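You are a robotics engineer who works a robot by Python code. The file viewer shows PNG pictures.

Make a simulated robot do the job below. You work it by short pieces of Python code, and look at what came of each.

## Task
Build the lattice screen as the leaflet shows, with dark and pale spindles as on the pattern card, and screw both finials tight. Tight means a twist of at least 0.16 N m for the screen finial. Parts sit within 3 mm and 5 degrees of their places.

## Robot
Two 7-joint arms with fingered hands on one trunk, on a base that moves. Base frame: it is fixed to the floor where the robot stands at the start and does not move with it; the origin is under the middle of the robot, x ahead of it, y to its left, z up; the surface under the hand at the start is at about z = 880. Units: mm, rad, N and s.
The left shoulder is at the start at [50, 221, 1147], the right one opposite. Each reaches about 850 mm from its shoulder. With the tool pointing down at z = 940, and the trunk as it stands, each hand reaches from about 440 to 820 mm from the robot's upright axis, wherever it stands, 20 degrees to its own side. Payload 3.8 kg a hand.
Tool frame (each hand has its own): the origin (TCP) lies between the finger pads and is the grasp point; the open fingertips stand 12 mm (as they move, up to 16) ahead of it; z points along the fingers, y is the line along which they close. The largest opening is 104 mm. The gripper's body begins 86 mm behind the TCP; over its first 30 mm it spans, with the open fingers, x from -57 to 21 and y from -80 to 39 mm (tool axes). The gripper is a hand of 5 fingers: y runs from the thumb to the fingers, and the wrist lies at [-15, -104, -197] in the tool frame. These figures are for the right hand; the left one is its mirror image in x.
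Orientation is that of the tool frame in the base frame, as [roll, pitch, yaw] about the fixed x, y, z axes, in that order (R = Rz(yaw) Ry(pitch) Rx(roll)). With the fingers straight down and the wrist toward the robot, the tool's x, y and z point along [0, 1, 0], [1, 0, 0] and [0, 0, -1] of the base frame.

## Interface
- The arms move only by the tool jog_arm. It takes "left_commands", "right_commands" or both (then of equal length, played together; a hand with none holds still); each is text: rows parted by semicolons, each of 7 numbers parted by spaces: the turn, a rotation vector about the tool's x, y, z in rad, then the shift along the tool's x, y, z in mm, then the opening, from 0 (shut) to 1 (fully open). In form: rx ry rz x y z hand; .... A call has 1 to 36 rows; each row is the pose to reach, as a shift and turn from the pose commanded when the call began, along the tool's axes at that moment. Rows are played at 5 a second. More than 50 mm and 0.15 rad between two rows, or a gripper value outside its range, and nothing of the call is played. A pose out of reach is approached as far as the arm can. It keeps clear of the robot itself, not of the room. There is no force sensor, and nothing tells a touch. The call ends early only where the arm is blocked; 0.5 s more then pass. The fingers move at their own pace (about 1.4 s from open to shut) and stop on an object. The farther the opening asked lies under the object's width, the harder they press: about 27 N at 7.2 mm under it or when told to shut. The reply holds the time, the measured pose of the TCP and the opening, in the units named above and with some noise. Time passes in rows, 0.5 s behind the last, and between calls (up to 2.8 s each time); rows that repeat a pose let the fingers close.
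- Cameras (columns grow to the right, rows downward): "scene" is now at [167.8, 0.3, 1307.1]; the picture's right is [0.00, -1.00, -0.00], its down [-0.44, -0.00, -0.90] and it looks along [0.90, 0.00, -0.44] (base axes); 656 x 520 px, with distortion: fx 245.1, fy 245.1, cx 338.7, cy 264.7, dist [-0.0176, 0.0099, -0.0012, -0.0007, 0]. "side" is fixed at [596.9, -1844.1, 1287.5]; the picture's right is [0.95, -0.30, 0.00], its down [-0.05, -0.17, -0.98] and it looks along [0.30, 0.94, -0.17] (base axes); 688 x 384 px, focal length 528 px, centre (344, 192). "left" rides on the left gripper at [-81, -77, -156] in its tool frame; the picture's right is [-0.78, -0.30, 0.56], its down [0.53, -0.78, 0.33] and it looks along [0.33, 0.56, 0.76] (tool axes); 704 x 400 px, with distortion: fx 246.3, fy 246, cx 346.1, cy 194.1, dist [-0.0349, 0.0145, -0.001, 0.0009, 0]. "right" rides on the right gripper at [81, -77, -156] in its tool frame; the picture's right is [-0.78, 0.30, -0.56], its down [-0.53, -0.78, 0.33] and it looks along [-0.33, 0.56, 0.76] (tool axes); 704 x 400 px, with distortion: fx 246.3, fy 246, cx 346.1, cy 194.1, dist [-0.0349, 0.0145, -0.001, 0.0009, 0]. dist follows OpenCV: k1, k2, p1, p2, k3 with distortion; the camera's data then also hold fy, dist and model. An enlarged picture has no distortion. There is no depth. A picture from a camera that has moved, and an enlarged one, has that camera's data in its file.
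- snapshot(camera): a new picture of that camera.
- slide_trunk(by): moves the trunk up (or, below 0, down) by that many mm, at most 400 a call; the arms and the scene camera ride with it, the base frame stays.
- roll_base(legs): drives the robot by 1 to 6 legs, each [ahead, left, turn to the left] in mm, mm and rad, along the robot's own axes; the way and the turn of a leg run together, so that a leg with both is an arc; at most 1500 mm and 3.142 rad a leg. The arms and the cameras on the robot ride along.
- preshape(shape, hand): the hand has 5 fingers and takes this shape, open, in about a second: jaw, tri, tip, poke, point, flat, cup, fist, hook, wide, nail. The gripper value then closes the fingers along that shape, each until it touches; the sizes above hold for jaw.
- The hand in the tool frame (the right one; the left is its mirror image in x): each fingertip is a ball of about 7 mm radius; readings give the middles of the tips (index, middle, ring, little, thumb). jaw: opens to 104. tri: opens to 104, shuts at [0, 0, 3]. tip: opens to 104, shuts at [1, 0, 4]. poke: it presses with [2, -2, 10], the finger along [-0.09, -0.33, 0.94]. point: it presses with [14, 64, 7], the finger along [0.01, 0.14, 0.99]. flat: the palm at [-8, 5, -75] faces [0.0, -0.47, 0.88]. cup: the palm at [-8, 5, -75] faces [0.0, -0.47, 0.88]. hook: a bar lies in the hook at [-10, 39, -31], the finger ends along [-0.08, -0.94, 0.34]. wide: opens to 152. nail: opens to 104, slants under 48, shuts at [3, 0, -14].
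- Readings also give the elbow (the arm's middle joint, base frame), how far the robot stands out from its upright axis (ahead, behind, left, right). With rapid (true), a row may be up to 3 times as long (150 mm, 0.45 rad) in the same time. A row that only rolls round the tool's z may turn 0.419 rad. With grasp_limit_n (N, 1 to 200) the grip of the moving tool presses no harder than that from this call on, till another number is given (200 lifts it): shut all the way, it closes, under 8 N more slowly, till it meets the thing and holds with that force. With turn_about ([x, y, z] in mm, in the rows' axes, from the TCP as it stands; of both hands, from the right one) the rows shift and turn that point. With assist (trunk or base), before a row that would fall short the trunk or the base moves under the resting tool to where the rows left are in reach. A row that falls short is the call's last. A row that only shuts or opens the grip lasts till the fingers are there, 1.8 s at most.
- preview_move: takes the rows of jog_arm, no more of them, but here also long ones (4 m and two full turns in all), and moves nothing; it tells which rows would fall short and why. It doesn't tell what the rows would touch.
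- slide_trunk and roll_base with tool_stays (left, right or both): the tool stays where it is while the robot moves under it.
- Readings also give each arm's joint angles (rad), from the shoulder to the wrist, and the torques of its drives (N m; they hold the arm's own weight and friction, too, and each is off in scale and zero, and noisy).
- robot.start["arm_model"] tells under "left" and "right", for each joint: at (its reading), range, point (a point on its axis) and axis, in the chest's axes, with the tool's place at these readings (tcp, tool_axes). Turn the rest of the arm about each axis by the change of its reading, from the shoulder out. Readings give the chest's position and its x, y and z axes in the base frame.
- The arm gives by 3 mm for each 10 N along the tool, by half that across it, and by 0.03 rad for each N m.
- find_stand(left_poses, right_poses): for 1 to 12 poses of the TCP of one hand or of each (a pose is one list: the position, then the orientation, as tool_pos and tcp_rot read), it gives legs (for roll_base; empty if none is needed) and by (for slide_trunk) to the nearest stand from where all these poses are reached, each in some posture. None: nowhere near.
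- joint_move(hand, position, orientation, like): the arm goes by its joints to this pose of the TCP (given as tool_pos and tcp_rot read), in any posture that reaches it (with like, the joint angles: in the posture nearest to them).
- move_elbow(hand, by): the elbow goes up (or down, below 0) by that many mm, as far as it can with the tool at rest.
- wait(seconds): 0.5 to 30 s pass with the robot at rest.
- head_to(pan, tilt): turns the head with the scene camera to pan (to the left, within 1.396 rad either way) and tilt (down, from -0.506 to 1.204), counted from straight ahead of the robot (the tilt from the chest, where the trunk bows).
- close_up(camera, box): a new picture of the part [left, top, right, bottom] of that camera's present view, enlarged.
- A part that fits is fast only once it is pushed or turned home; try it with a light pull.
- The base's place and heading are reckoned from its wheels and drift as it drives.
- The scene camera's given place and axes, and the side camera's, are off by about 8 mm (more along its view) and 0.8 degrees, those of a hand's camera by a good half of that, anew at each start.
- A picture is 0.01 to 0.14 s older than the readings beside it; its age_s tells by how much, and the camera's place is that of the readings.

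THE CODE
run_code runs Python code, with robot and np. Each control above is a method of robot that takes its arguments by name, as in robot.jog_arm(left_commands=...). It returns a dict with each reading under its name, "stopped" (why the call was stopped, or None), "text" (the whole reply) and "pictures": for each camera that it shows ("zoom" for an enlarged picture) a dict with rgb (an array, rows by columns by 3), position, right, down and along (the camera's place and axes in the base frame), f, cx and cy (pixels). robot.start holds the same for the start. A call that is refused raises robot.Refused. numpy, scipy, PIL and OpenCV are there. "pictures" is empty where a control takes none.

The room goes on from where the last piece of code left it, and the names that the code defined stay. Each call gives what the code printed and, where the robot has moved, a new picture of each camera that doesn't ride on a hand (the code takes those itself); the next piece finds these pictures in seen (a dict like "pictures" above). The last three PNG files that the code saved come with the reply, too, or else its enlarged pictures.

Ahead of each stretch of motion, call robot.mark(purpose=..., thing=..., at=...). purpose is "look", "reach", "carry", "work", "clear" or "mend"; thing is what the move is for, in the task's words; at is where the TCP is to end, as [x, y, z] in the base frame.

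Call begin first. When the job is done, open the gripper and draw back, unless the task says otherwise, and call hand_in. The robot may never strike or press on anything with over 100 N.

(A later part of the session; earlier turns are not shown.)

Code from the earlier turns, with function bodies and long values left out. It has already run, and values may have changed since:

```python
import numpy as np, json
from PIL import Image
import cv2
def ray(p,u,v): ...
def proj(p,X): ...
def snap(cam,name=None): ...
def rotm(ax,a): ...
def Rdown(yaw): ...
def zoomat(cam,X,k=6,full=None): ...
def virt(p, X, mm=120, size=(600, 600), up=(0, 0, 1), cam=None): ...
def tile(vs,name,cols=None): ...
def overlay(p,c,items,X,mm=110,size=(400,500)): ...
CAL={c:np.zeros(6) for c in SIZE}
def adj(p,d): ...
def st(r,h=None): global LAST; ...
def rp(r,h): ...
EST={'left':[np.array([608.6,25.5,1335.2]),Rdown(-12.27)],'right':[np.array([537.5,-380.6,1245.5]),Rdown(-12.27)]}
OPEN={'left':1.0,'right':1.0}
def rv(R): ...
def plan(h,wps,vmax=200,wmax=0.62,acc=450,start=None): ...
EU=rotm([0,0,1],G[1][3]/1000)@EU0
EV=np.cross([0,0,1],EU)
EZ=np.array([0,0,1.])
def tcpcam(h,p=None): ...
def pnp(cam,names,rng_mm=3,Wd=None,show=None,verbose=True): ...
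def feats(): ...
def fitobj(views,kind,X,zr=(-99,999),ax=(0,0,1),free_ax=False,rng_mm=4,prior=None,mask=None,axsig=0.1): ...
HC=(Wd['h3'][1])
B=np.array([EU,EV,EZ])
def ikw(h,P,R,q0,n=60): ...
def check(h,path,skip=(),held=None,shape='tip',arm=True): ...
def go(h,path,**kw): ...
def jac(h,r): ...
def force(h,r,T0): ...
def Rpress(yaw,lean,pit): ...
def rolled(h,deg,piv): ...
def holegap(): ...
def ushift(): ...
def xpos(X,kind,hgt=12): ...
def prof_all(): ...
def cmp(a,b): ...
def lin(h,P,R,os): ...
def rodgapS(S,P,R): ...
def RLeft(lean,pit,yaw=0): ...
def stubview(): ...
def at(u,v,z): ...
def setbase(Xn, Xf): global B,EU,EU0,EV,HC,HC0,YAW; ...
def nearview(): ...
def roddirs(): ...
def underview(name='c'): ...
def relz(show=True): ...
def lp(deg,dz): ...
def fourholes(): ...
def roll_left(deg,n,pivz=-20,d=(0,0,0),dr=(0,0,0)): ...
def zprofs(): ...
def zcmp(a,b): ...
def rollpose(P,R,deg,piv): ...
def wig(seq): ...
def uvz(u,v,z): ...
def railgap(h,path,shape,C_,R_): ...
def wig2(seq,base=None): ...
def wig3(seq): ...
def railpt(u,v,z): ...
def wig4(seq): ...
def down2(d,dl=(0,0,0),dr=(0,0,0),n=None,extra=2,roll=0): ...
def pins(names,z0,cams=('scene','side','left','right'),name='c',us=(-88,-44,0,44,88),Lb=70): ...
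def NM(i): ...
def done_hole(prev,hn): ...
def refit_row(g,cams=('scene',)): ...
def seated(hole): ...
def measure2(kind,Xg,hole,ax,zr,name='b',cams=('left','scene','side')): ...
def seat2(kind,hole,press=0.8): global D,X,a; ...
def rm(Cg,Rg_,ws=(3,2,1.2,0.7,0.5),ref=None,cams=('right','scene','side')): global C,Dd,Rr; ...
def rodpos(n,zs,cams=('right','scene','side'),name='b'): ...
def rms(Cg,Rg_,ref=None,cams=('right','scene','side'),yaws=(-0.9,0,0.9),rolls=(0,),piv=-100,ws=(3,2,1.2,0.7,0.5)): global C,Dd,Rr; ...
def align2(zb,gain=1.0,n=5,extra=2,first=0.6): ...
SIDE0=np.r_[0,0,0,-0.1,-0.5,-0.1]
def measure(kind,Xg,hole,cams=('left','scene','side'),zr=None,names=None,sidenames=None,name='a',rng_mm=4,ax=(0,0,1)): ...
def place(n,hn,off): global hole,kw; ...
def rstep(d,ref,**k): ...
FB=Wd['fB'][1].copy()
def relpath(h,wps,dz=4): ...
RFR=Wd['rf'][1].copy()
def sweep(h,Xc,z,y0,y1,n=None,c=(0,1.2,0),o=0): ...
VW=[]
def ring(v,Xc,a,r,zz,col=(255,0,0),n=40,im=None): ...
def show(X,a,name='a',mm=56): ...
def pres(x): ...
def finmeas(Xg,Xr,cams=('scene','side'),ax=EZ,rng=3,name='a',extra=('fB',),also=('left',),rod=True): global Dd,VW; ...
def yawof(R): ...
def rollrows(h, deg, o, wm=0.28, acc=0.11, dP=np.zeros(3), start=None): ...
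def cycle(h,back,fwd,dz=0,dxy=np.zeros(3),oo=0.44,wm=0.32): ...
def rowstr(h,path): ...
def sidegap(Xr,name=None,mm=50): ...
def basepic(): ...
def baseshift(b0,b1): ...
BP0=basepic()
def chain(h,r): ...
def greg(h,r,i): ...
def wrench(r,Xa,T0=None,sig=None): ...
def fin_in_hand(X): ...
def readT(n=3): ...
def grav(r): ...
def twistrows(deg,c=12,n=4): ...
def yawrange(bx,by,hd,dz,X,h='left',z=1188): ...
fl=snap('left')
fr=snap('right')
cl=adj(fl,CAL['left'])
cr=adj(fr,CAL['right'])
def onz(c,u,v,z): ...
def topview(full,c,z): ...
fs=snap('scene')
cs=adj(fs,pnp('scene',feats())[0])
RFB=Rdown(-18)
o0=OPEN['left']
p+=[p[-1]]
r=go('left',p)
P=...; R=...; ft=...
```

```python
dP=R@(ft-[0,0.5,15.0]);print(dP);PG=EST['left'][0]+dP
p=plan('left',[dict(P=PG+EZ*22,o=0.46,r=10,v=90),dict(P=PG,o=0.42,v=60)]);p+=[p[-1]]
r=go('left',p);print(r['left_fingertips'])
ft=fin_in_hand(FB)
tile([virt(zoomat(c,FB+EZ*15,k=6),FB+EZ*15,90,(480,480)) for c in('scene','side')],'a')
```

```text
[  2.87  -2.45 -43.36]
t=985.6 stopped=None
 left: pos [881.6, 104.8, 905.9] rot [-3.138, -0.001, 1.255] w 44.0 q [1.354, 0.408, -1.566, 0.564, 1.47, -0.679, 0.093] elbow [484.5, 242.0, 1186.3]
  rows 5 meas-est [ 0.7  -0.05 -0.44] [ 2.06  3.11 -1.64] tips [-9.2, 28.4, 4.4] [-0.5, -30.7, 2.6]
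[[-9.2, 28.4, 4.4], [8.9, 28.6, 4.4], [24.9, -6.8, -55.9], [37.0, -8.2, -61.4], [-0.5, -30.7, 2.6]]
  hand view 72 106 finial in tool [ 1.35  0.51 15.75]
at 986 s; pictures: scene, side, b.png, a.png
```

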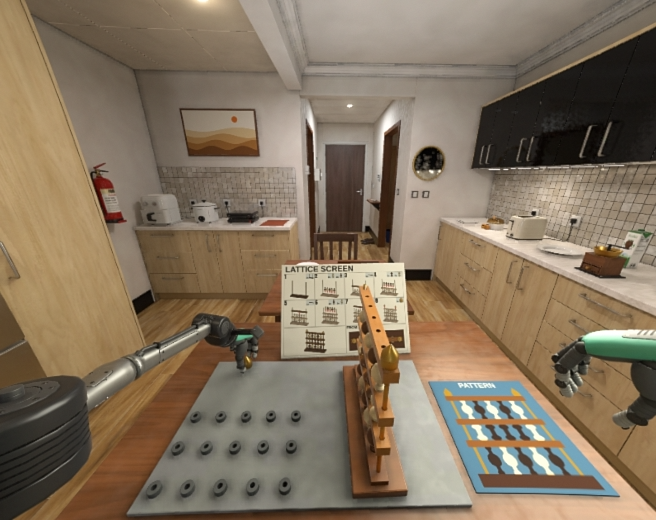

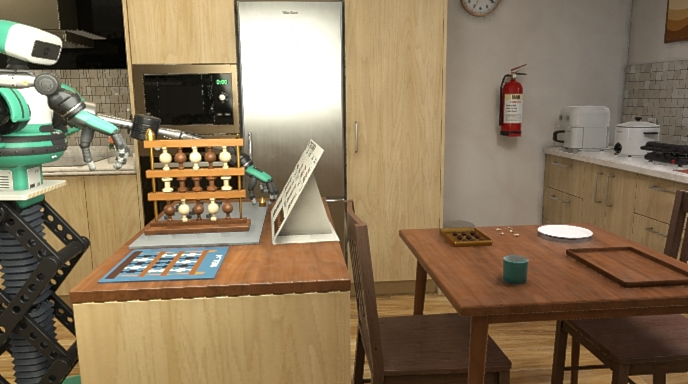

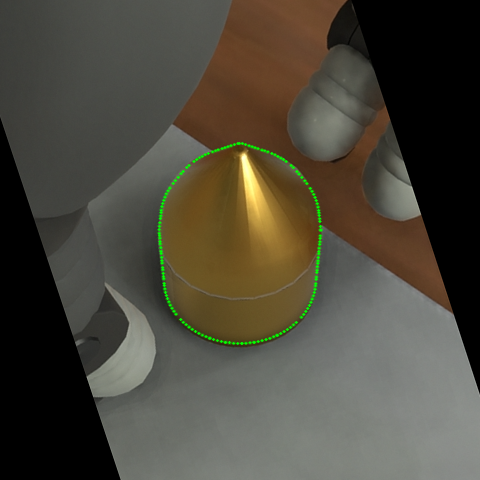

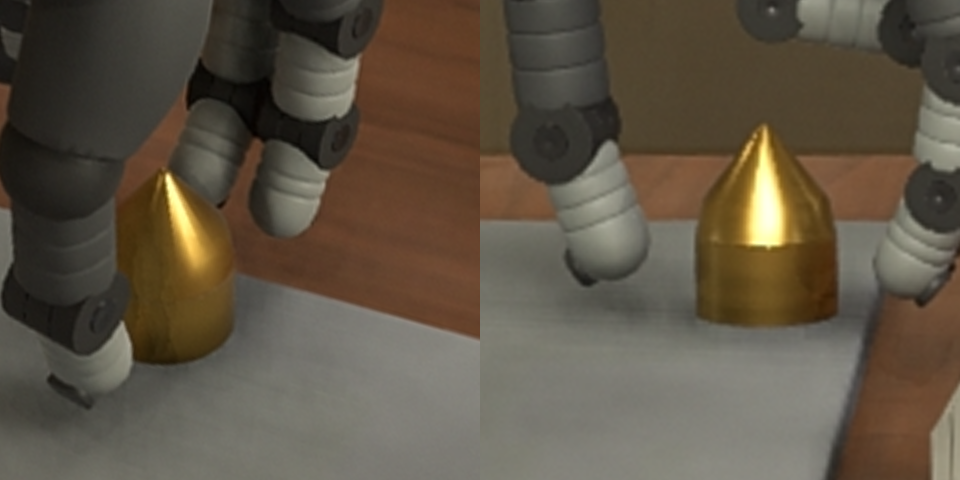

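```python
P,R=EST['left'];P2=P-EZ*1.6+R@[1.0,0,0]
r=go('left',[(P2,R,0.36),(P2,R,0.0),(P2,R,0.0)],grasp_limit_n=8);print(r['left_fingertips'])
LEG=[50,-245,-0.34];th=LEG[2];dloc=np.sinc(th/2/np.pi)*rotm(EZ,th/2)@[LEG[0],LEG[1],0];b0=np.array([128.7,4.8,0]);b1=b0+rotm(EZ,-0.214)@dloc;h1=-0.214+th;print(dloc,b1,h1)
print(yawrange(b1[0],b1[1],h1,100,RFR))
loc=rotm(EZ,-h1)@(np.r_[RFR[:2],0]-b1);PCAR=b0+rotm(EZ,-0.214)@loc;PCAR[2]=1135;YC=88-np.degrees(th);print(PCAR,YC)
P=EST['left'][0]
p=plan('left',[dict(P=P+EZ*40,r=22,v=120),dict(P=P*0.55+PCAR*0.45+[-15,0,10],R=Rdown(25),r=70),dict(P=PCAR,R=Rdown(YC))],wmax=0.7)
check('left',p,skip=('fA','fB'));print(len(p),robot.preview_move(left_commands=rowstr('left',p))['text'])
```

```text
t=987.5 stopped=None
 left: pos [880.3, 107.2, 902.8] rot [-3.138, 0.001, 1.255] w 19.6 q [1.351, 0.401, -1.562, 0.55, 1.475, -0.677, 0.08] elbow [483.3, 239.2, 1185.1]
  rows 3 meas-est [-0.91  1.39 -1.94] [ 0.16  3.73 -1.64] tips [-8.8, 15.8, 4.8] [0.0, -20.4, 3.1]
[[-8.8, 15.8, 4.8], [9.2, 17.2, 3.1], [24.9, -7.3, -58.2], [36.0, -8.4, -64.1], [0.0, -20.4, 3.1]]
[   7.79 -248.73    0.  ] [  83.49 -239.91    0.  ] -0.554
([95, -115], 210, 565)
[ 761.14  258.44 1135.  ] 107.48056503444799
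  clear [] joint margin 0.01 ikerr 0.0 rows 20
  boxes {'mat': (13.1, 0, 0)}
20 every row is in reach
left fingertips at the last pose, as now bent (base frame): [[765.0, 277.0, 1130.0], [748.0, 273.0, 1131.0], [740.0, 245.0, 1192.0], [730.0, 241.0, 1198.0], [767.0, 241.0, 1131.0]]
at 987 s; pictures: scene, side
```

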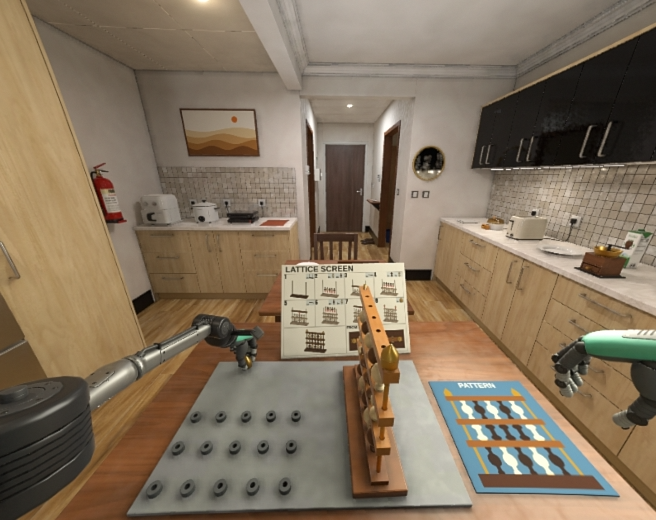

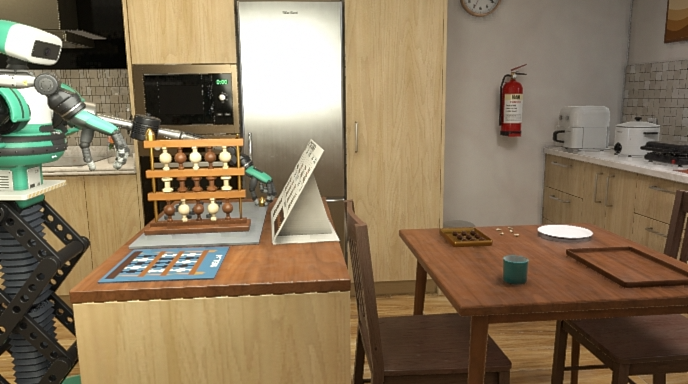

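```python
LEG=[62,-245,-0.34];dloc=np.sinc(th/2/np.pi)*rotm(EZ,th/2)@[LEG[0],LEG[1],0];b1=b0+rotm(EZ,-0.214)@dloc;print(dloc,b1,yawrange(b1[0],b1[1],h1,100,RFR))
loc=rotm(EZ,-h1)@(np.r_[RFR[:2],0]+EV*12-b1);PCAR=b0+rotm(EZ,-0.214)@loc;PCAR[2]=1138;YC=84-np.degrees(th)
p=plan('left',[dict(P=P+EZ*40,r=22,v=120),dict(P=P*0.55+PCAR*0.45+[-15,0,10],R=Rdown(25),r=70),dict(P=PCAR,R=Rdown(YC))],wmax=0.7)
robot.mark(purpose='carry',thing='second finial',at=[float(x) for x in RFR+EZ*25])
r=go('left',p);print(r['left_fingertips'])
assert not r['stopped'] and r['left_grip_width']>14
r=robot.slide_trunk(by=100);st(r);print(r['left_fingertips'],r['trunk travel left (down, up)'],r['chest position'],r['chest axes'])
Image.fromarray(snap('left')['rgb']).save('a.png')
```

```text
[  19.56 -250.75    0.  ] [  94.56 -244.38    0.  ] ([95, -125], 220, 553)
t=992.1 stopped=None
 left: pos [747.2, 271.3, 1139.4] rot [-3.141, 0.0, -2.903] w 19.0 q [1.948, 0.654, -1.958, 1.045, 1.405, -1.998, 2.258] elbow [464.3, 314.1, 1331.8]
  rows 20 meas-est [-0.31  0.45  1.4 ] [-0.58 -0.14  3.31] tips [-10.2, 14.9, 3.5] [-1.6, -19.1, 2.5]
[[-10.2, 14.9, 3.5], [9.0, 16.9, 2.8], [24.3, -4.6, -64.7], [37.2, -6.4, -69.3], [-1.6, -19.1, 2.5]]
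t=993.8 stopped=None
 left: pos [748.8, 271.8, 1235.4] rot [-3.141, -0.002, -2.903] w 19.0 q [1.852, 0.621, -1.887, 0.963, 1.34, -2.007, 2.217] elbow [458.8, 304.8, 1423.7]
 right: pos [415.1, -437.4, 1229.5] rot [-3.138, 0.004, 1.835] w 40.1 q [0.85, 1.909, -0.763, 2.14, 1.934, -0.911, -0.199] elbow [-8.4, -479.7, 1429.8]
[[-10.2, 14.9, 3.5], [9.0, 16.9, 2.8], [24.3, -4.6, -64.7], [37.2, -6.4, -69.3], [-1.6, -19.1, 2.5]] [-433.0, 24.0] [101.2, 6.4, 1361.5] [[0.9771, -0.2128, -0.0027], [0.2128, 0.9771, -0.0001], [0.0027, -0.0005, 1.0]]
at 994 s; pictures: scene, side, a.png
```

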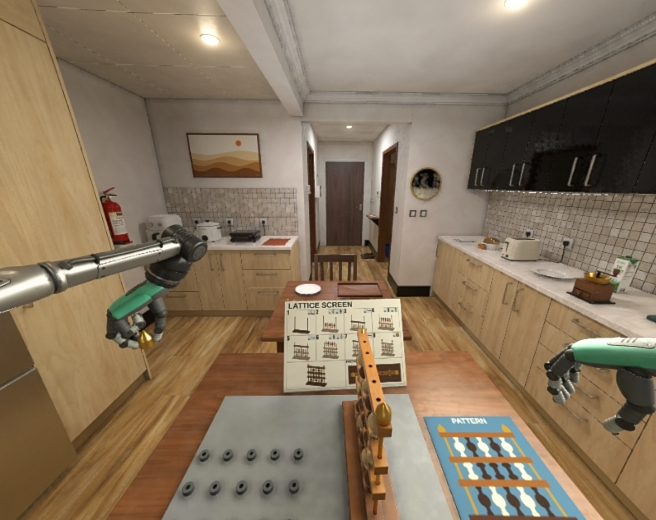

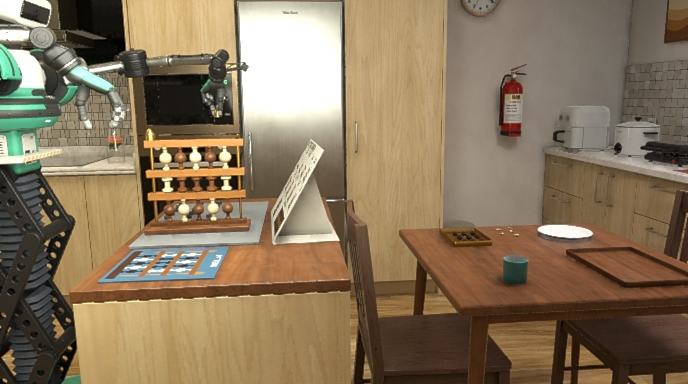

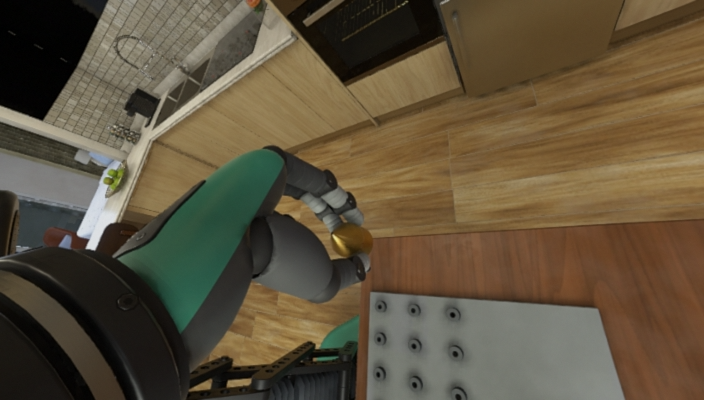

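```python
r=robot.roll_base(legs=[LEG]);st(r);print(r['robot x, y, heading'],r['left_fingertips'],r['chest position'])
Image.fromarray(snap('left')['rgb']).save('a.png')
```

```text
t=996.2 stopped=None
 left: pos [765.9, -196.7, 1237.6] rot [3.139, 0.001, 3.046] w 19.0 q [1.854, 0.621, -1.885, 0.963, 1.34, -2.009, 2.215] elbow [506.3, -67.2, 1423.2]
 right: pos [220.2, -758.2, 1231.6] rot [-3.139, 0.004, 1.498] w 40.1 q [0.852, 1.909, -0.759, 2.138, 1.936, -0.915, -0.199] elbow [-193.7, -656.2, 1426.2]
[92.7, -246.4, -0.551] [[-10.2, 14.9, 3.5], [9.0, 16.9, 2.8], [24.3, -4.6, -64.7], [37.2, -6.4, -69.3], [-1.6, -19.1, 2.5]] [69.9, -234.8, 1360.9]
at 996 s; pictures: scene, side, a.png
```

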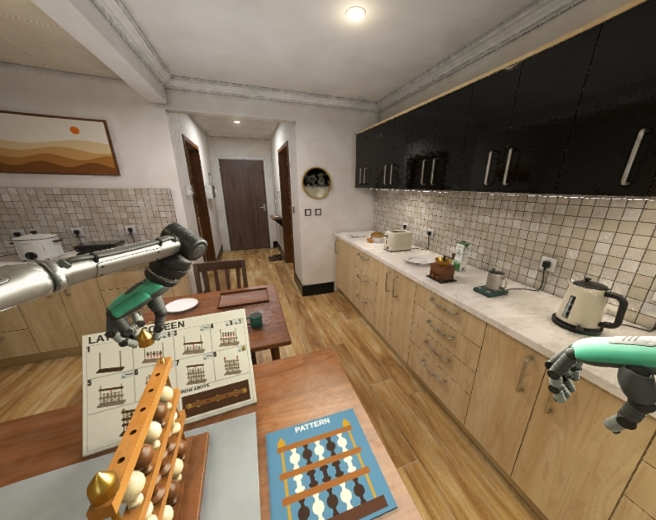

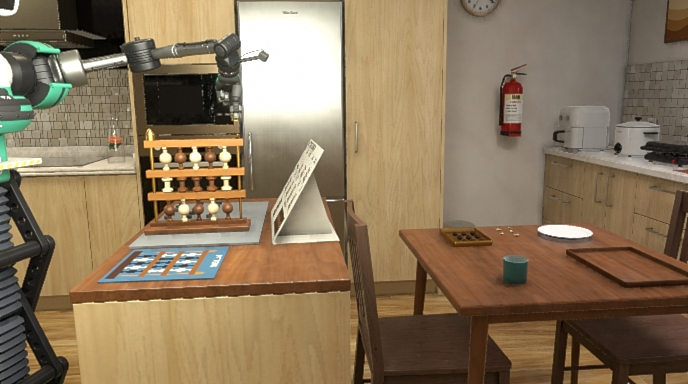

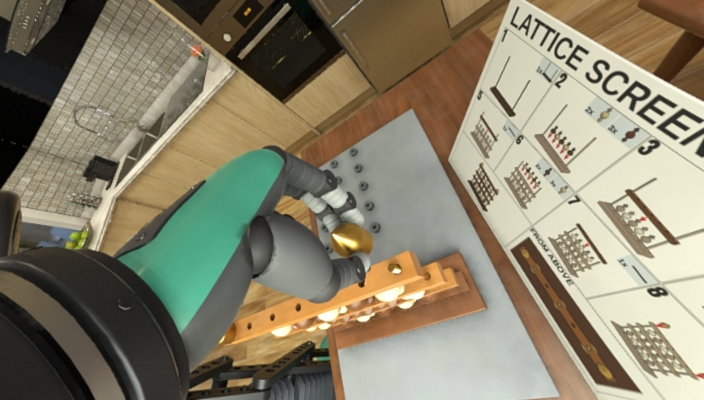

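```python
P,R=rp(LAST,'left');EST['left']=[P.copy(),Rdown(yawof(R))];print(yawof(R),rv(R@EST['left'][1].T)*1000)
Pq,Rq=rp(LAST,'right');EST['right']=[Pq,Rq]
def finrel(Xg,Xr,rrng=6,rng=4,zr=(-1,40),name='a',rod=True):
    global VW,SHF
    VW=[]
    if rod: SHF={}
    for cam in('scene','side'):
        z=zoomat(cam,(Xg+EZ*15+Xr)/2,k=6);c=adj(z,CAL[cam]+(SIDE0 if cam=='side' else 0))
        if rod:
            e=Xr-c['position'];e/=np.linalg.norm(e)
            Xq,_,inf=fitobj([(z,c)],'rod',Xr,zr=(-10,1),rng_mm=rrng,prior=lambda x:np.array([(x[:3]-Xr)@e]));Xq,_,inf=fitobj([(z,c)],'rod',Xq,zr=(-10,1),rng_mm=0,prior=lambda x:np.array([(x[:3]-Xr)@e]))
            SHF[cam]=Xr-Xq;print('  ',cam,'rod',inf['inl'],inf['n'],B@(Xq-Xr))
        c=dict(c);c['position']=np.array(c['position'])+SHF[cam];VW.append((z,c))
    X,a,inf=fitobj(VW,'fin',Xg,free_ax=True,rng_mm=rng,axsig=0.02,zr=zr);X,a,inf=fitobj(VW,'fin',X,ax=a,free_ax=True,rng_mm=0,axsig=0.02,zr=zr)
    print('  fin',inf['inl'],inf['n'],'bottom-rodtop u,v,z',B@(X-Xr),'tilt',np.degrees([a@EU,a@EV]))
    M=(X+EZ*30+Xr)/2;tile([overlay(z,c,[('fin',X,a),('rod',Xr,EZ)],M,max(75,(X-Xr)[2]+65),(520,640)) for z,c in VW],name);return X,a
X,a=finrel(P-EZ*15,RFR)
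```

```text
84.52309294526526 [ 2.49 -1.24 -0.  ]
   scene rod 31 49 [ 0.55 -1.66 -0.12]
   side rod 26 47 [-0.11 -0.01 -0.06]
  fin 214 328 bottom-rodtop u,v,z [-4.66 16.65 41.4 ] tilt [2.14 1.67]
at 996 s; pictures: a.png
```

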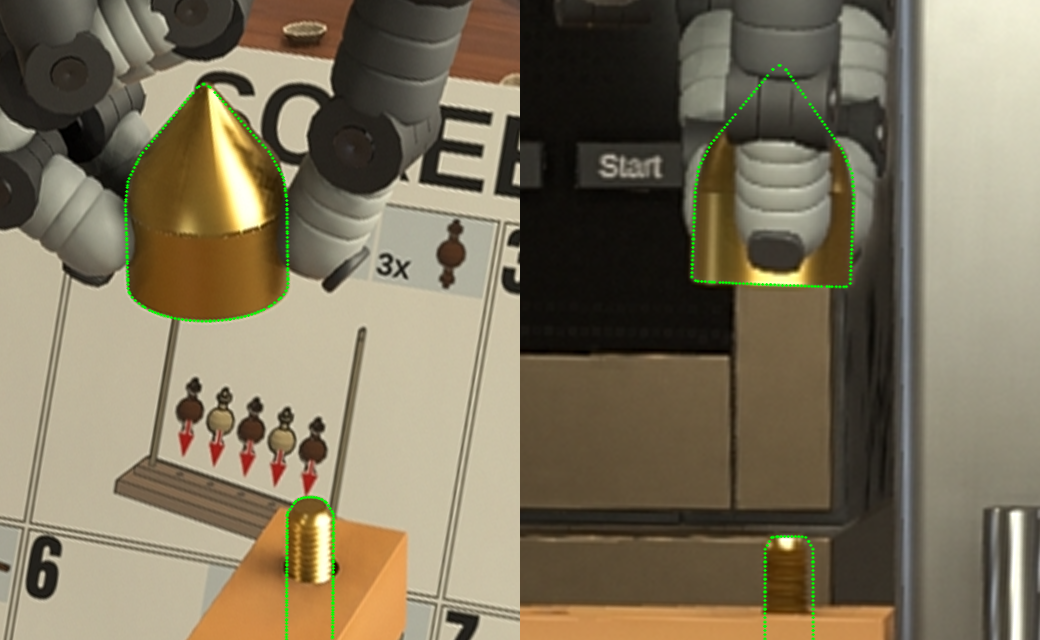

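```python
P,R=EST['left'];d=RFR+EZ*8-X;R2=Rdown(83)
p=plan('left',[dict(P=P+d+EZ*13,R=R2,r=12,v=90),dict(P=P+d,v=50)]);p+=[p[-1]]
tst=p+rollrows('left',208,0,start=(P+d-EZ*18,R2));t=robot.preview_move(left_commands=rowstr('left',tst))['text'].split('\n')[0];print(len(p),t)
r=go('left',p);print(r['left_fingertips'])
X,a=finrel(X+d,RFR,rrng=2,rng=3)
```

```text
5 every row is in reach
t=997.6 stopped=None
 left: pos [767.4, -212.2, 1203.9] rot [-3.141, -0.001, 3.021] w 19.0 q [1.827, 0.574, -1.953, 0.948, 1.393, -1.934, 2.243] elbow [507.9, -80.9, 1416.4]
  rows 5 meas-est [ 0.21  1.74 -0.3 ] [-0.47  1.06  1.58] tips [-10.2, 14.9, 3.5] [-1.6, -19.1, 2.5]
[[-10.2, 14.9, 3.5], [9.0, 16.9, 2.8], [24.3, -4.6, -64.7], [37.2, -6.4, -69.3], [-1.6, -19.1, 2.5]]
   scene rod 25 47 [-0.16 -1.31 -1.01]
   side rod 27 47 [-0.13 -0.01 -0.05]
  fin 152 317 bottom-rodtop u,v,z [-0.15  1.32  8.24] tilt [3.87 2.34]
at 998 s; pictures: scene, side, a.png
```

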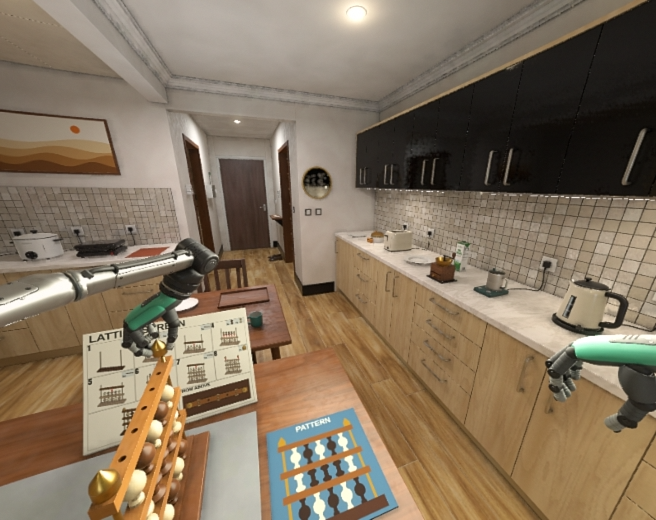

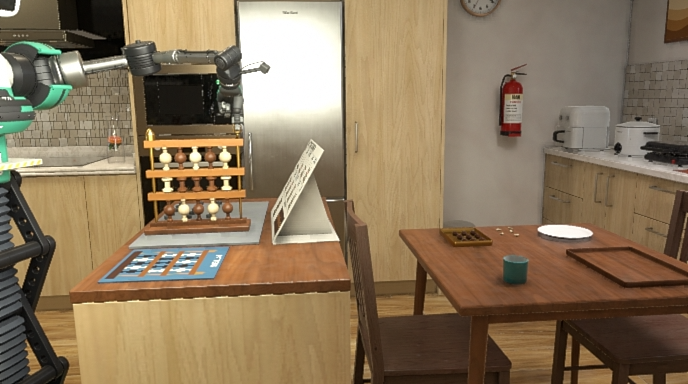

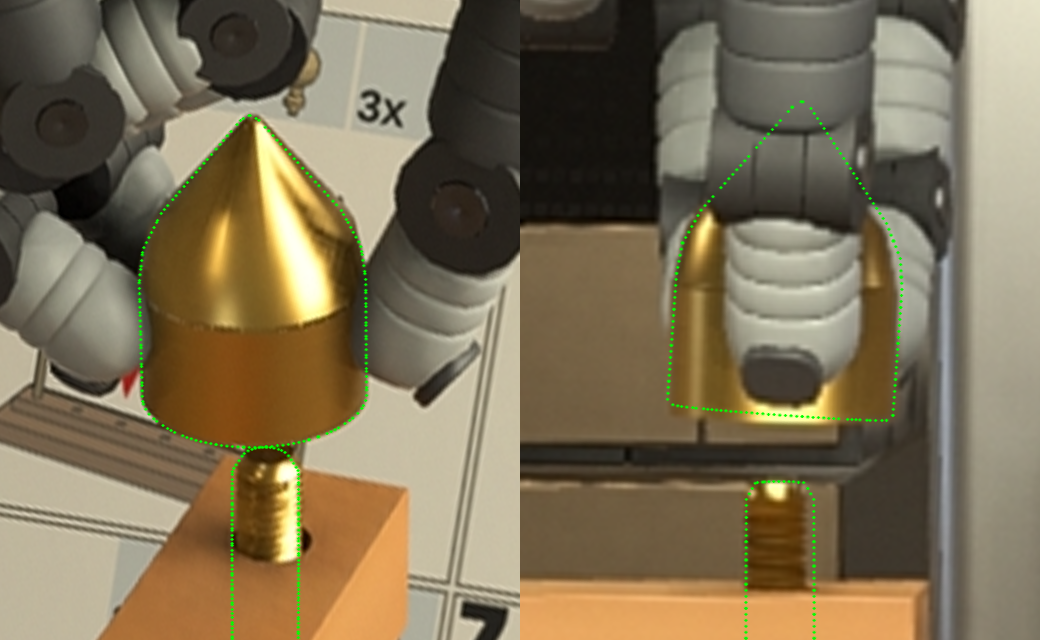

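```python
LT0=np.array(LAST['left_joint torques']);P,R=EST['left'];dl=-0.3*EU-1.7*EV
p=[(P+dl*f-EZ*z_,R,0) for f,z_ in((0.7,2),(1,5),(1,9),(1,13),(1,16),(1,16.6))]
r=go('left',p);force('left',r,LT0);print(r['left_fingertips'])
X,a=finrel(RFR-EZ*7.8,RFR,rng=2,rod=False)
```

```text
t=998.8 stopped=None
 left: pos [767.1, -213.1, 1187.7] rot [3.141, 0.0, 3.02] w 19.3 q [1.799, 0.578, -1.948, 0.956, 1.386, -1.915, 2.264] elbow [509.0, -80.7, 1406.6]
  rows 6 meas-est [0.54 2.44 0.1 ] [ 0.59 -0.07  0.58] tips [-10.2, 14.9, 3.5] [-0.5, -18.8, 3.6]
left F u,v,z -0.6 0.5 -3.7
[[-10.2, 14.9, 3.5], [7.8, 15.5, 3.1], [24.3, -4.6, -64.7], [37.2, -6.4, -69.3], [-0.5, -18.8, 3.6]]
  fin 152 317 bottom-rodtop u,v,z [-0.84 -0.84 -6.18] tilt [2.89 1.76]
at 999 s; pictures: scene, side, a.png
```

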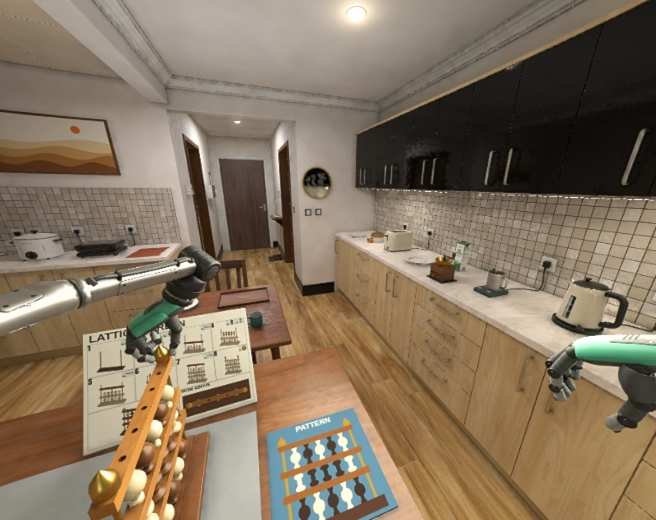

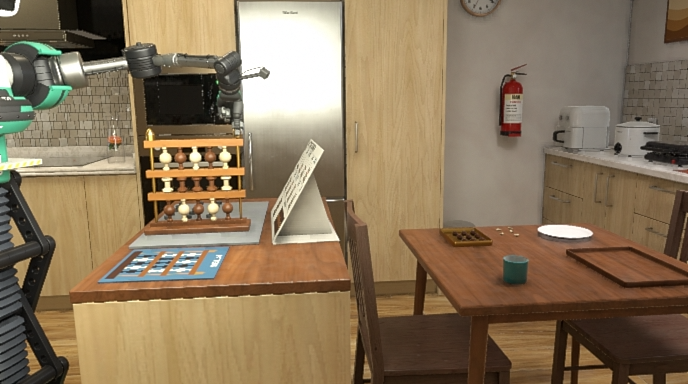

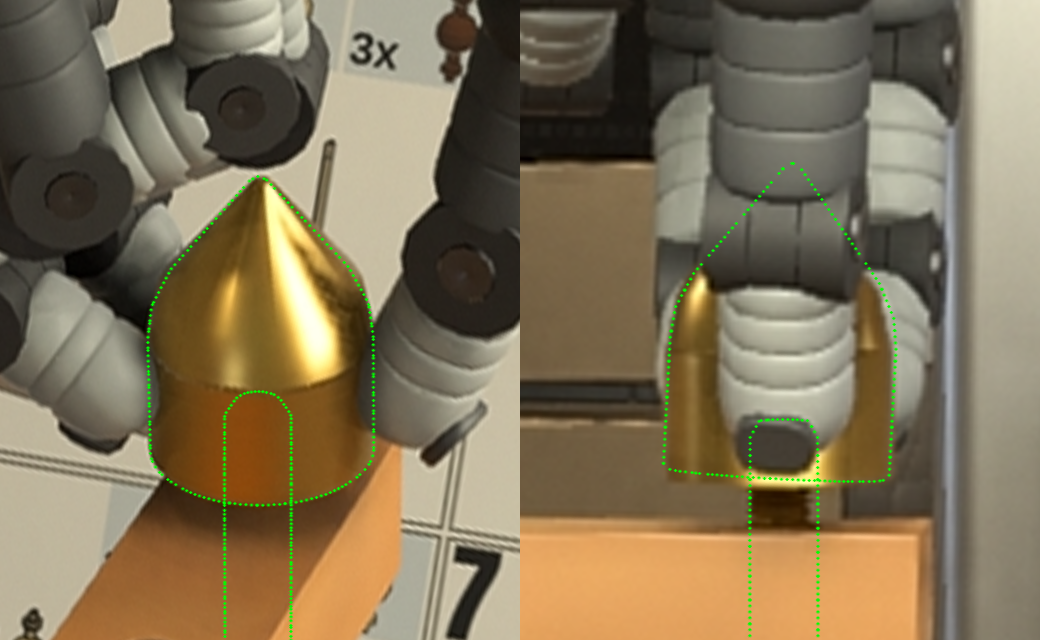

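```python
def sidegap2(Xr,mm=56):
    z=zoomat('side',Xr,k=6);c=adj(z,CAL['side']+SIDE0);v=virt(z,Xr+EZ*5,mm,(440,600),cam=c);g=v['rgb'].astype(float).sum(2)
    s=abs(proj(v,Xr+EZ*1)[1]-proj(v,Xr)[1]);y0=proj(v,Xr)[1];x0=int(proj(v,Xr)[0]);zs=(y0-np.arange(600))/s
    import scipy.ndimage as nd
    im=v['rgb'].copy()
    for zz in(-12.8,2.0,24):
        y=int(y0-zz*s);cv2.line(im,(0,y),(30,y),(0,255,0),1);cv2.line(im,(410,y),(440,y),(0,255,0),1)
    out=[]
    for a_,b_ in((-120,-90),(-20,20),(90,120)):
        d2=nd.gaussian_filter1d(g[:,x0+a_:x0+b_].mean(1),2.5,order=2);m=(zs>0.5)&(zs<9);out.append(round(float(zs[m][d2[m].argmax()]),2))
    print('  band line z (l,c,r)',out);return im
IM=[sidegap2(RFR)]
p=rollrows('left',205,0);t=robot.preview_move(left_commands=rowstr('left',p))['text'].split('\n')[0];print(len(p),t)
robot.mark(purpose='work',thing='second finial',at=[float(x) for x in p[-1][0]])
if t.startswith('every'):
    r=go('left',p);print(r['left_fingertips'],r['left_joint torques']);TURN=205;IM.append(sidegap2(RFR))
    fin_in_hand(RFR-EZ*8.5);z=zoomat('scene',RFR,k=6);IM.append(virt(z,RFR+EZ*5,70,(440,600))['rgb']);tile(IM,'a')
```

```text
band line z (l,c,r) [7.67, 7.95, 8.04]
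15 every row is in reach
t=1002.3 stopped=None
 left: pos [767.0, -213.0, 1187.4] rot [-3.141, 0.002, -0.557] w 20.6 q [1.627, 0.621, -1.632, 0.349, 2.243, -1.766, -1.778] elbow [512.2, -71.0, 1373.1]
  rows 15 meas-est [ 0.44  2.54 -0.2 ] [1.56 1.38 1.5 ] tips [-9.4, 16.0, 4.1] [-1.1, -17.8, 3.1]
[[-9.4, 16.0, 4.1], [7.6, 16.9, 3.0], [24.3, -4.6, -64.7], [37.2, -6.4, -69.3], [-1.1, -17.8, 3.1]] [18.31, -0.19, 3.24, -0.15, 0.55, 0.89, -0.27]
  band line z (l,c,r) [4.58, 3.93, 7.48]
  hand view 70 102 finial in tool [-0.15  1.43 14.  ]
at 1002 s; pictures: scene, side, b.png, a.png
```

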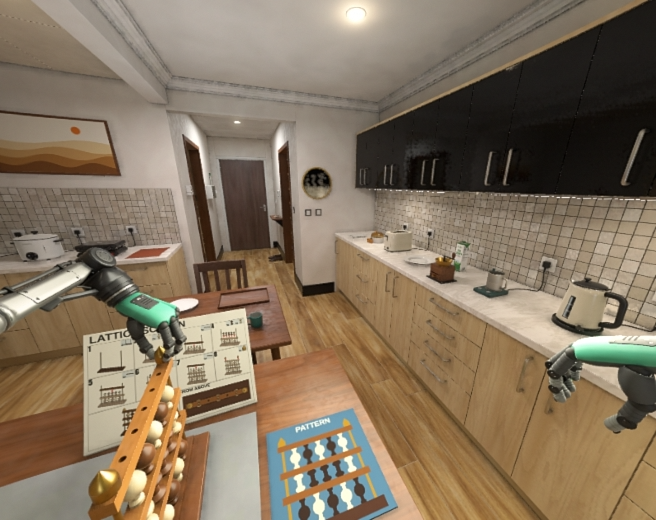

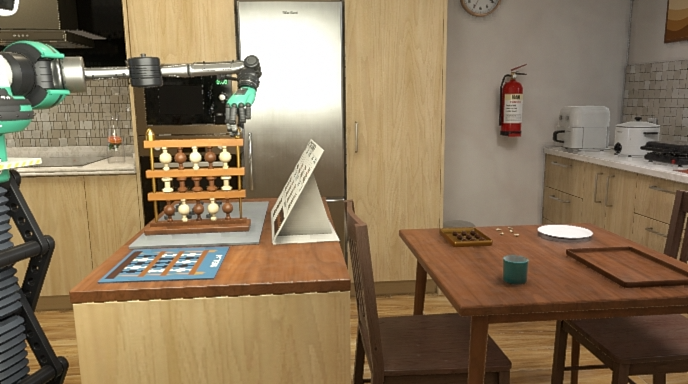

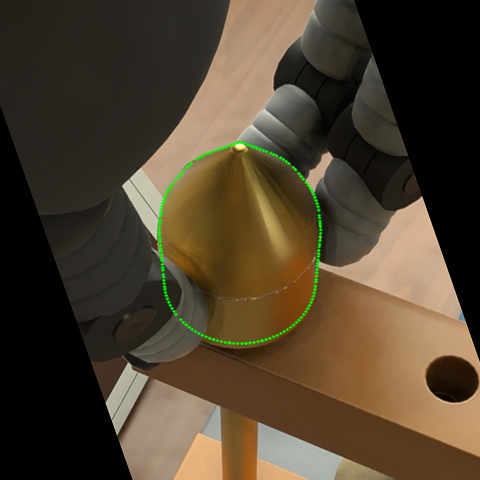

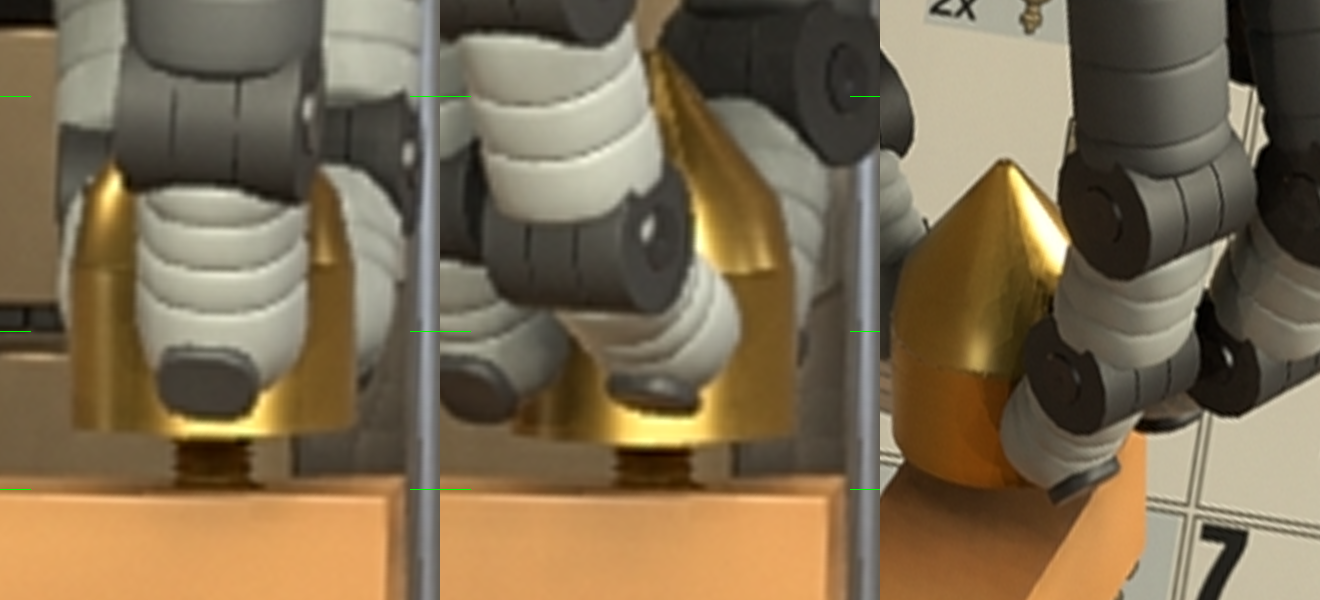

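```python
print(grav(LAST).round(2),LAST['left_joint torques']);wrench(LAST,np.array(LAST['left_tool_pos']))
Jv,Jw,t=jac('left',LAST);print(Jv[6]@B.T,Jw[6]@B.T)
print([l for l in LAST['text'].split('\n') if 'allow' in l])
for bk in(200,208,215):
    p=cycle('left',bk,bk-4);print(bk,len(p),robot.preview_move(left_commands=rowstr('left',p))['text'].split('\n')[0])
```

```text
[18.4  -0.45  3.51  0.65  1.07 -0.   -0.01] [18.31, -0.19, 3.24, -0.15, 0.55, 0.89, -0.27]
  hand on finial: F uvz [ 4.5  1.3 -1.5] twist cw 0.098 +- 0.068 resid [ 0.1 -0.8  0.2 -0.4 -0.3 -0.1  0. ]
[-0.04  0.    0.01] [0.21 0.56 0.8 ]
["left joints allow a turn about the tool's z of: [0.0, -4.014]"]
200 26 every row is in reach
208 27 every row is in reach
215 28 every row is in reach
at 1002 s; pictures: scene, side
```

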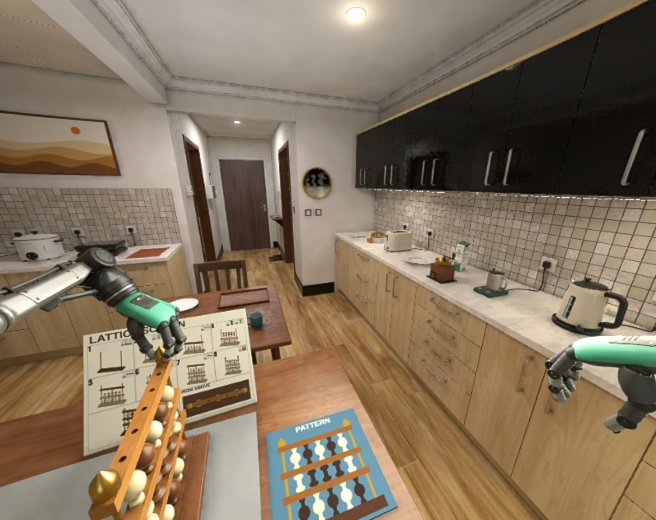

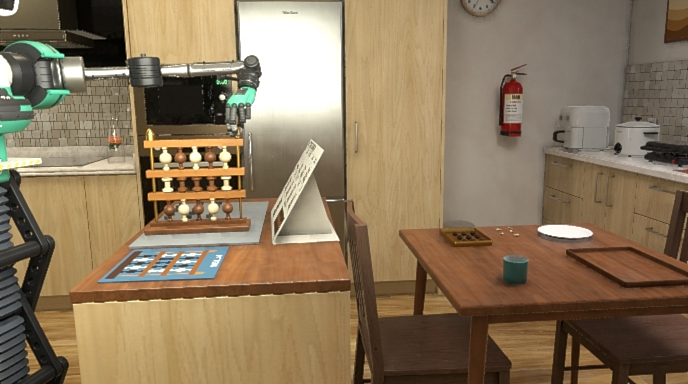

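```python
IM=[]
for bk,fw,dz,dxy in((212,208,0.0,-EU*0.7),(208,208,0.5,np.zeros(3))):
    p=cycle('left',bk,fw,dz=dz,dxy=dxy);t=robot.preview_move(left_commands=rowstr('left',p))['text'].split('\n')[0];print(len(p),t)
    if not t.startswith('every'): break
    r=go('left',p);print(r['left_fingertips'],yawof(EST['left'][1]));wrench(LAST,np.array(LAST['left_tool_pos']))
    if r['stopped']: break
    TURN+=fw;IM.append(sidegap2(RFR))
    if abs(r['left_fingertips'][4][0])>3.5: break
fin_in_hand(RFR-EZ*9.7);z=zoomat('scene',RFR,k=6);IM.append(virt(z,RFR+EZ*5,70,(440,600))['rgb']);tile(IM,'a');print(TURN)
```

```text
28 every row is in reach
t=1010.8 stopped=None
 left: pos [766.1, -211.8, 1187.8] rot [-3.14, 0.001, -0.492] w 21.4 q [1.67, 0.726, -1.731, 0.538, 2.332, -1.665, -1.676] elbow [512.5, -38.3, 1375.5]
  rows 28 meas-est [0.22 3.61 0.2 ] [ 1.88  0.13 -3.31] tips [-9.4, 16.0, 4.1] [-0.3, -19.3, 2.5]
[[-9.4, 16.0, 4.1], [9.3, 17.2, 3.8], [25.6, -4.8, -66.2], [36.5, -4.4, -69.7], [-0.3, -19.3, 2.5]] -118.00000000000001
  hand on finial: F uvz [4.7 2.8 2.5] twist cw 0.043 +- 0.068 resid [ 0.2 -1.8  0.2 -0.8 -0.6 -0.2  0.1]
  band line z (l,c,r) [2.71, 2.43, 6.64]
27 every row is in reach
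t=1019.2 stopped=None
 left: pos [766.5, -211.0, 1185.3] rot [-3.138, -0.002, -0.491] w 19.4 q [1.665, 0.728, -1.719, 0.541, 2.321, -1.66, -1.674] elbow [509.8, -41.6, 1371.9]
  rows 27 meas-est [ 0.62  4.41 -1.8 ] [ 2.23 -3.46 -2.3 ] tips [-8.8, 16.8, 4.6] [-1.7, -18.0, 3.3]
[[-8.8, 16.8, 4.6], [9.3, 17.2, 3.8], [24.8, -4.1, -65.6], [37.0, -5.1, -70.9], [-1.7, -18.0, 3.3]] -118.00000000000007
  hand on finial: F uvz [5.7 1.1 2.8] twist cw 0.043 +- 0.068 resid [-0.5 -0.7  1.5  0.  -0.9 -0.1  0.1]
  band line z (l,c,r) [1.21, 0.93, 6.08]
  hand view 65 100 finial in tool [ 0.94  2.   13.28]
621
at 1019 s; pictures: scene, side, b.png, a.png
```

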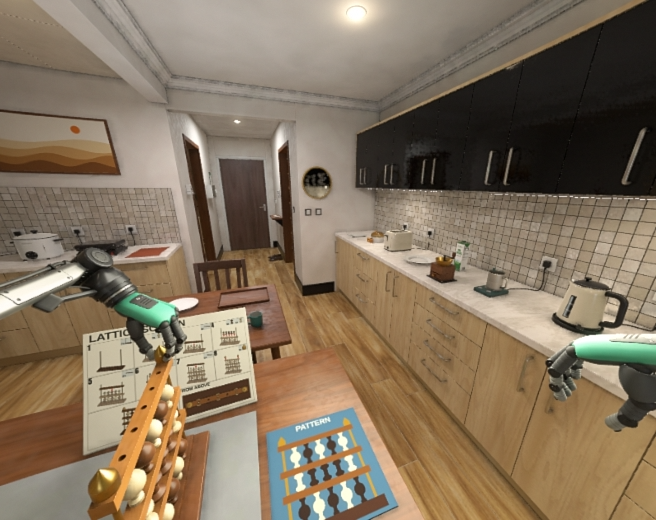

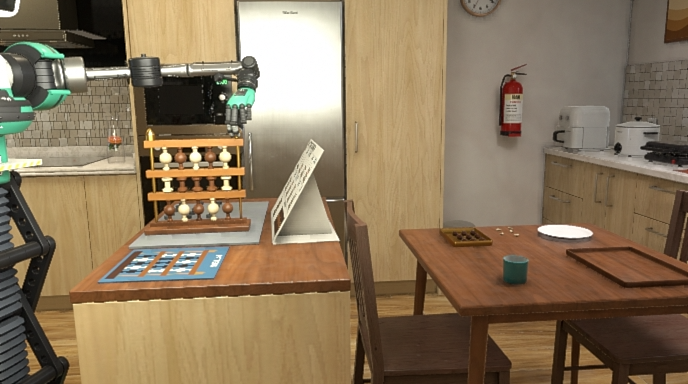

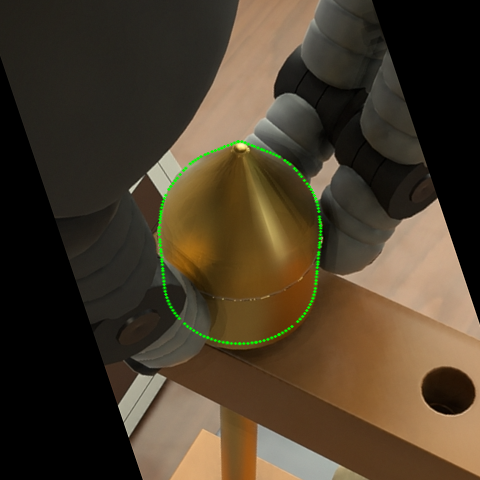

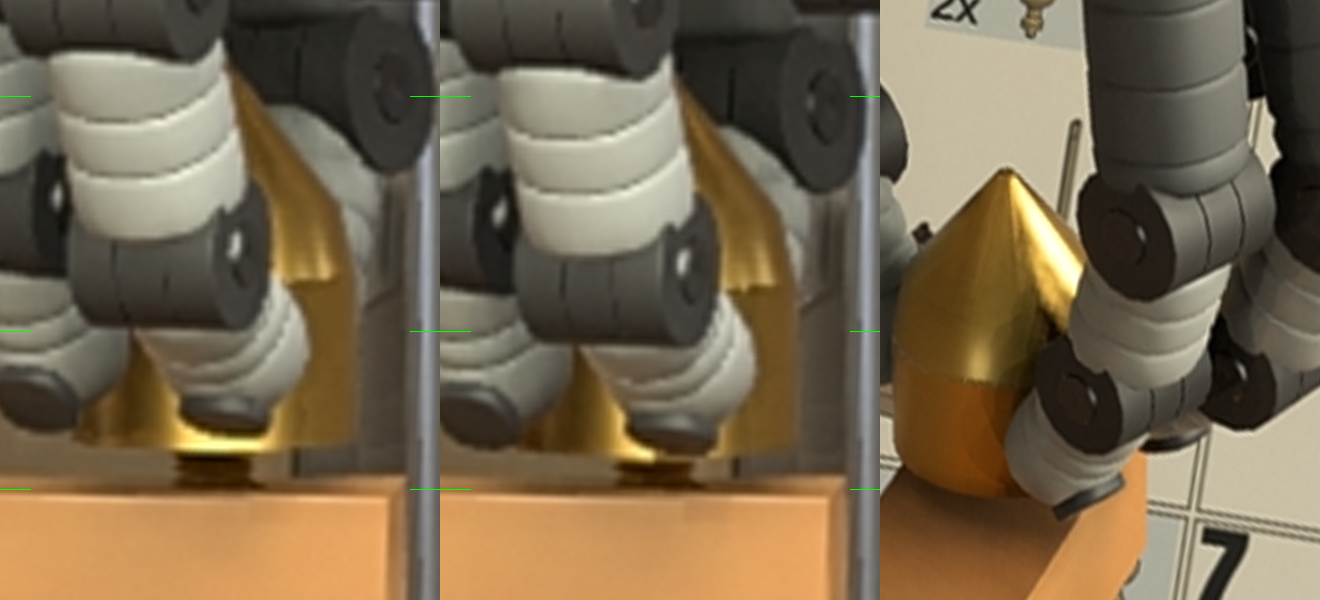

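```python
IM=[];ZB=-9.3
for k in range(3):
    ZB-=0.72;Pm=np.array(LAST['left_tool_pos']);want=np.array([765.9,-212.7,RFR[2]+ZB+14.0]);e=np.clip((want-Pm)*0.75,-1.5,1.5);print('corr',e)
    p=cycle('left',208,208,dz=0,dxy=e);t=robot.preview_move(left_commands=rowstr('left',p))['text'].split('\n')[0];print(len(p),t)
    if not t.startswith('every'): break
    r=go('left',p);print(r['left_fingertips'],yawof(EST['left'][1]));wrench(LAST,np.array(LAST['left_tool_pos']))
    if r['stopped']: break
    TURN+=208;IM.append(sidegap2(RFR))
    if abs(r['left_fingertips'][4][0])>3.5: break
fin_in_hand(RFR+EZ*ZB);tile(IM,'a');print(TURN)
```

```text
corr [-0.45 -1.27  0.64]
27 every row is in reach
t=1027.8 stopped=None
 left: pos [767.9, -214.4, 1188.2] rot [3.131, -0.009, -0.485] w 18.7 q [1.642, 0.733, -1.677, 0.543, 2.302, -1.655, -1.67] elbow [509.0, -39.1, 1376.9]
  rows 27 meas-est [2.47 2.28 0.46] [-13.57  -3.     3.64] tips [-8.8, 15.0, 3.4] [-2.1, -19.4, 3.0]
[[-8.8, 15.0, 3.4], [9.1, 15.0, 3.6], [25.3, -3.5, -65.6], [37.2, -5.1, -69.8], [-2.1, -19.4, 3.0]] -118.00000000000011
  hand on finial: F uvz [3.8 1.2 2.4] twist cw 0.055 +- 0.069 resid [ 0.5 -1.9 -0.2 -0.8 -0.6 -0.2  0.1]
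  band line z (l,c,r) [3.74, 3.08, 5.33]
corr [-1.5   1.28 -1.5 ]
27 every row is in reach
t=1036.1 stopped=None
 left: pos [767.2, -214.8, 1185.9] rot [3.135, -0.002, -0.488] w 19.6 q [1.642, 0.733, -1.674, 0.545, 2.295, -1.662, -1.667] elbow [511.6, -38.9, 1380.3]
  rows 27 meas-est [ 3.27  0.61 -0.34] [-6.76  1.33  0.69] tips [-7.7, 15.7, 3.5] [0.0, -20.4, 3.4]
[[-7.7, 15.7, 3.5], [8.6, 14.5, 4.4], [25.3, -3.5, -65.6], [37.2, -5.1, -69.8], [0.0, -20.4, 3.4]] -118.00000000000017
  hand on finial: F uvz [-3.3  3.2 -0. ] twist cw 0.066 +- 0.069 resid [-0.2 -1.3  1.  -0.5 -0.8 -0.2  0.1]
  band line z (l,c,r) [3.18, 1.03, 4.49]
corr [-0.98  1.5  -0.89]
27 every row is in reach
t=1044.4 stopped=None
 left: pos [767.2, -213.7, 1183.8] rot [3.136, -0.01, -0.493] w 16.6 q [1.639, 0.745, -1.676, 0.567, 2.295, -1.646, -1.672] elbow [511.5, -35.0, 1378.8]
  rows 27 meas-est [ 4.25  0.21 -1.55] [-9.65 -6.18 -4.34] tips [-9.0, 14.1, 4.9] [1.0, -20.2, 3.2]
[[-9.0, 14.1, 4.9], [9.3, 12.7, 4.6], [24.5, -3.8, -66.5], [37.1, -4.6, -71.3], [1.0, -20.2, 3.2]] -118.00000000000021
  hand on finial: F uvz [-5.3  2.6  2.1] twist cw 0.065 +- 0.069 resid [-0.6 -1.3  1.1 -1.2 -0.5 -0.3  0. ]
  band line z (l,c,r) [7.01, 6.92, 4.02]
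  hand view 59 101 finial in tool [-0.93 -2.05 13.3 ]
1245
at 1044 s; pictures: scene, side, b.png, a.png
```

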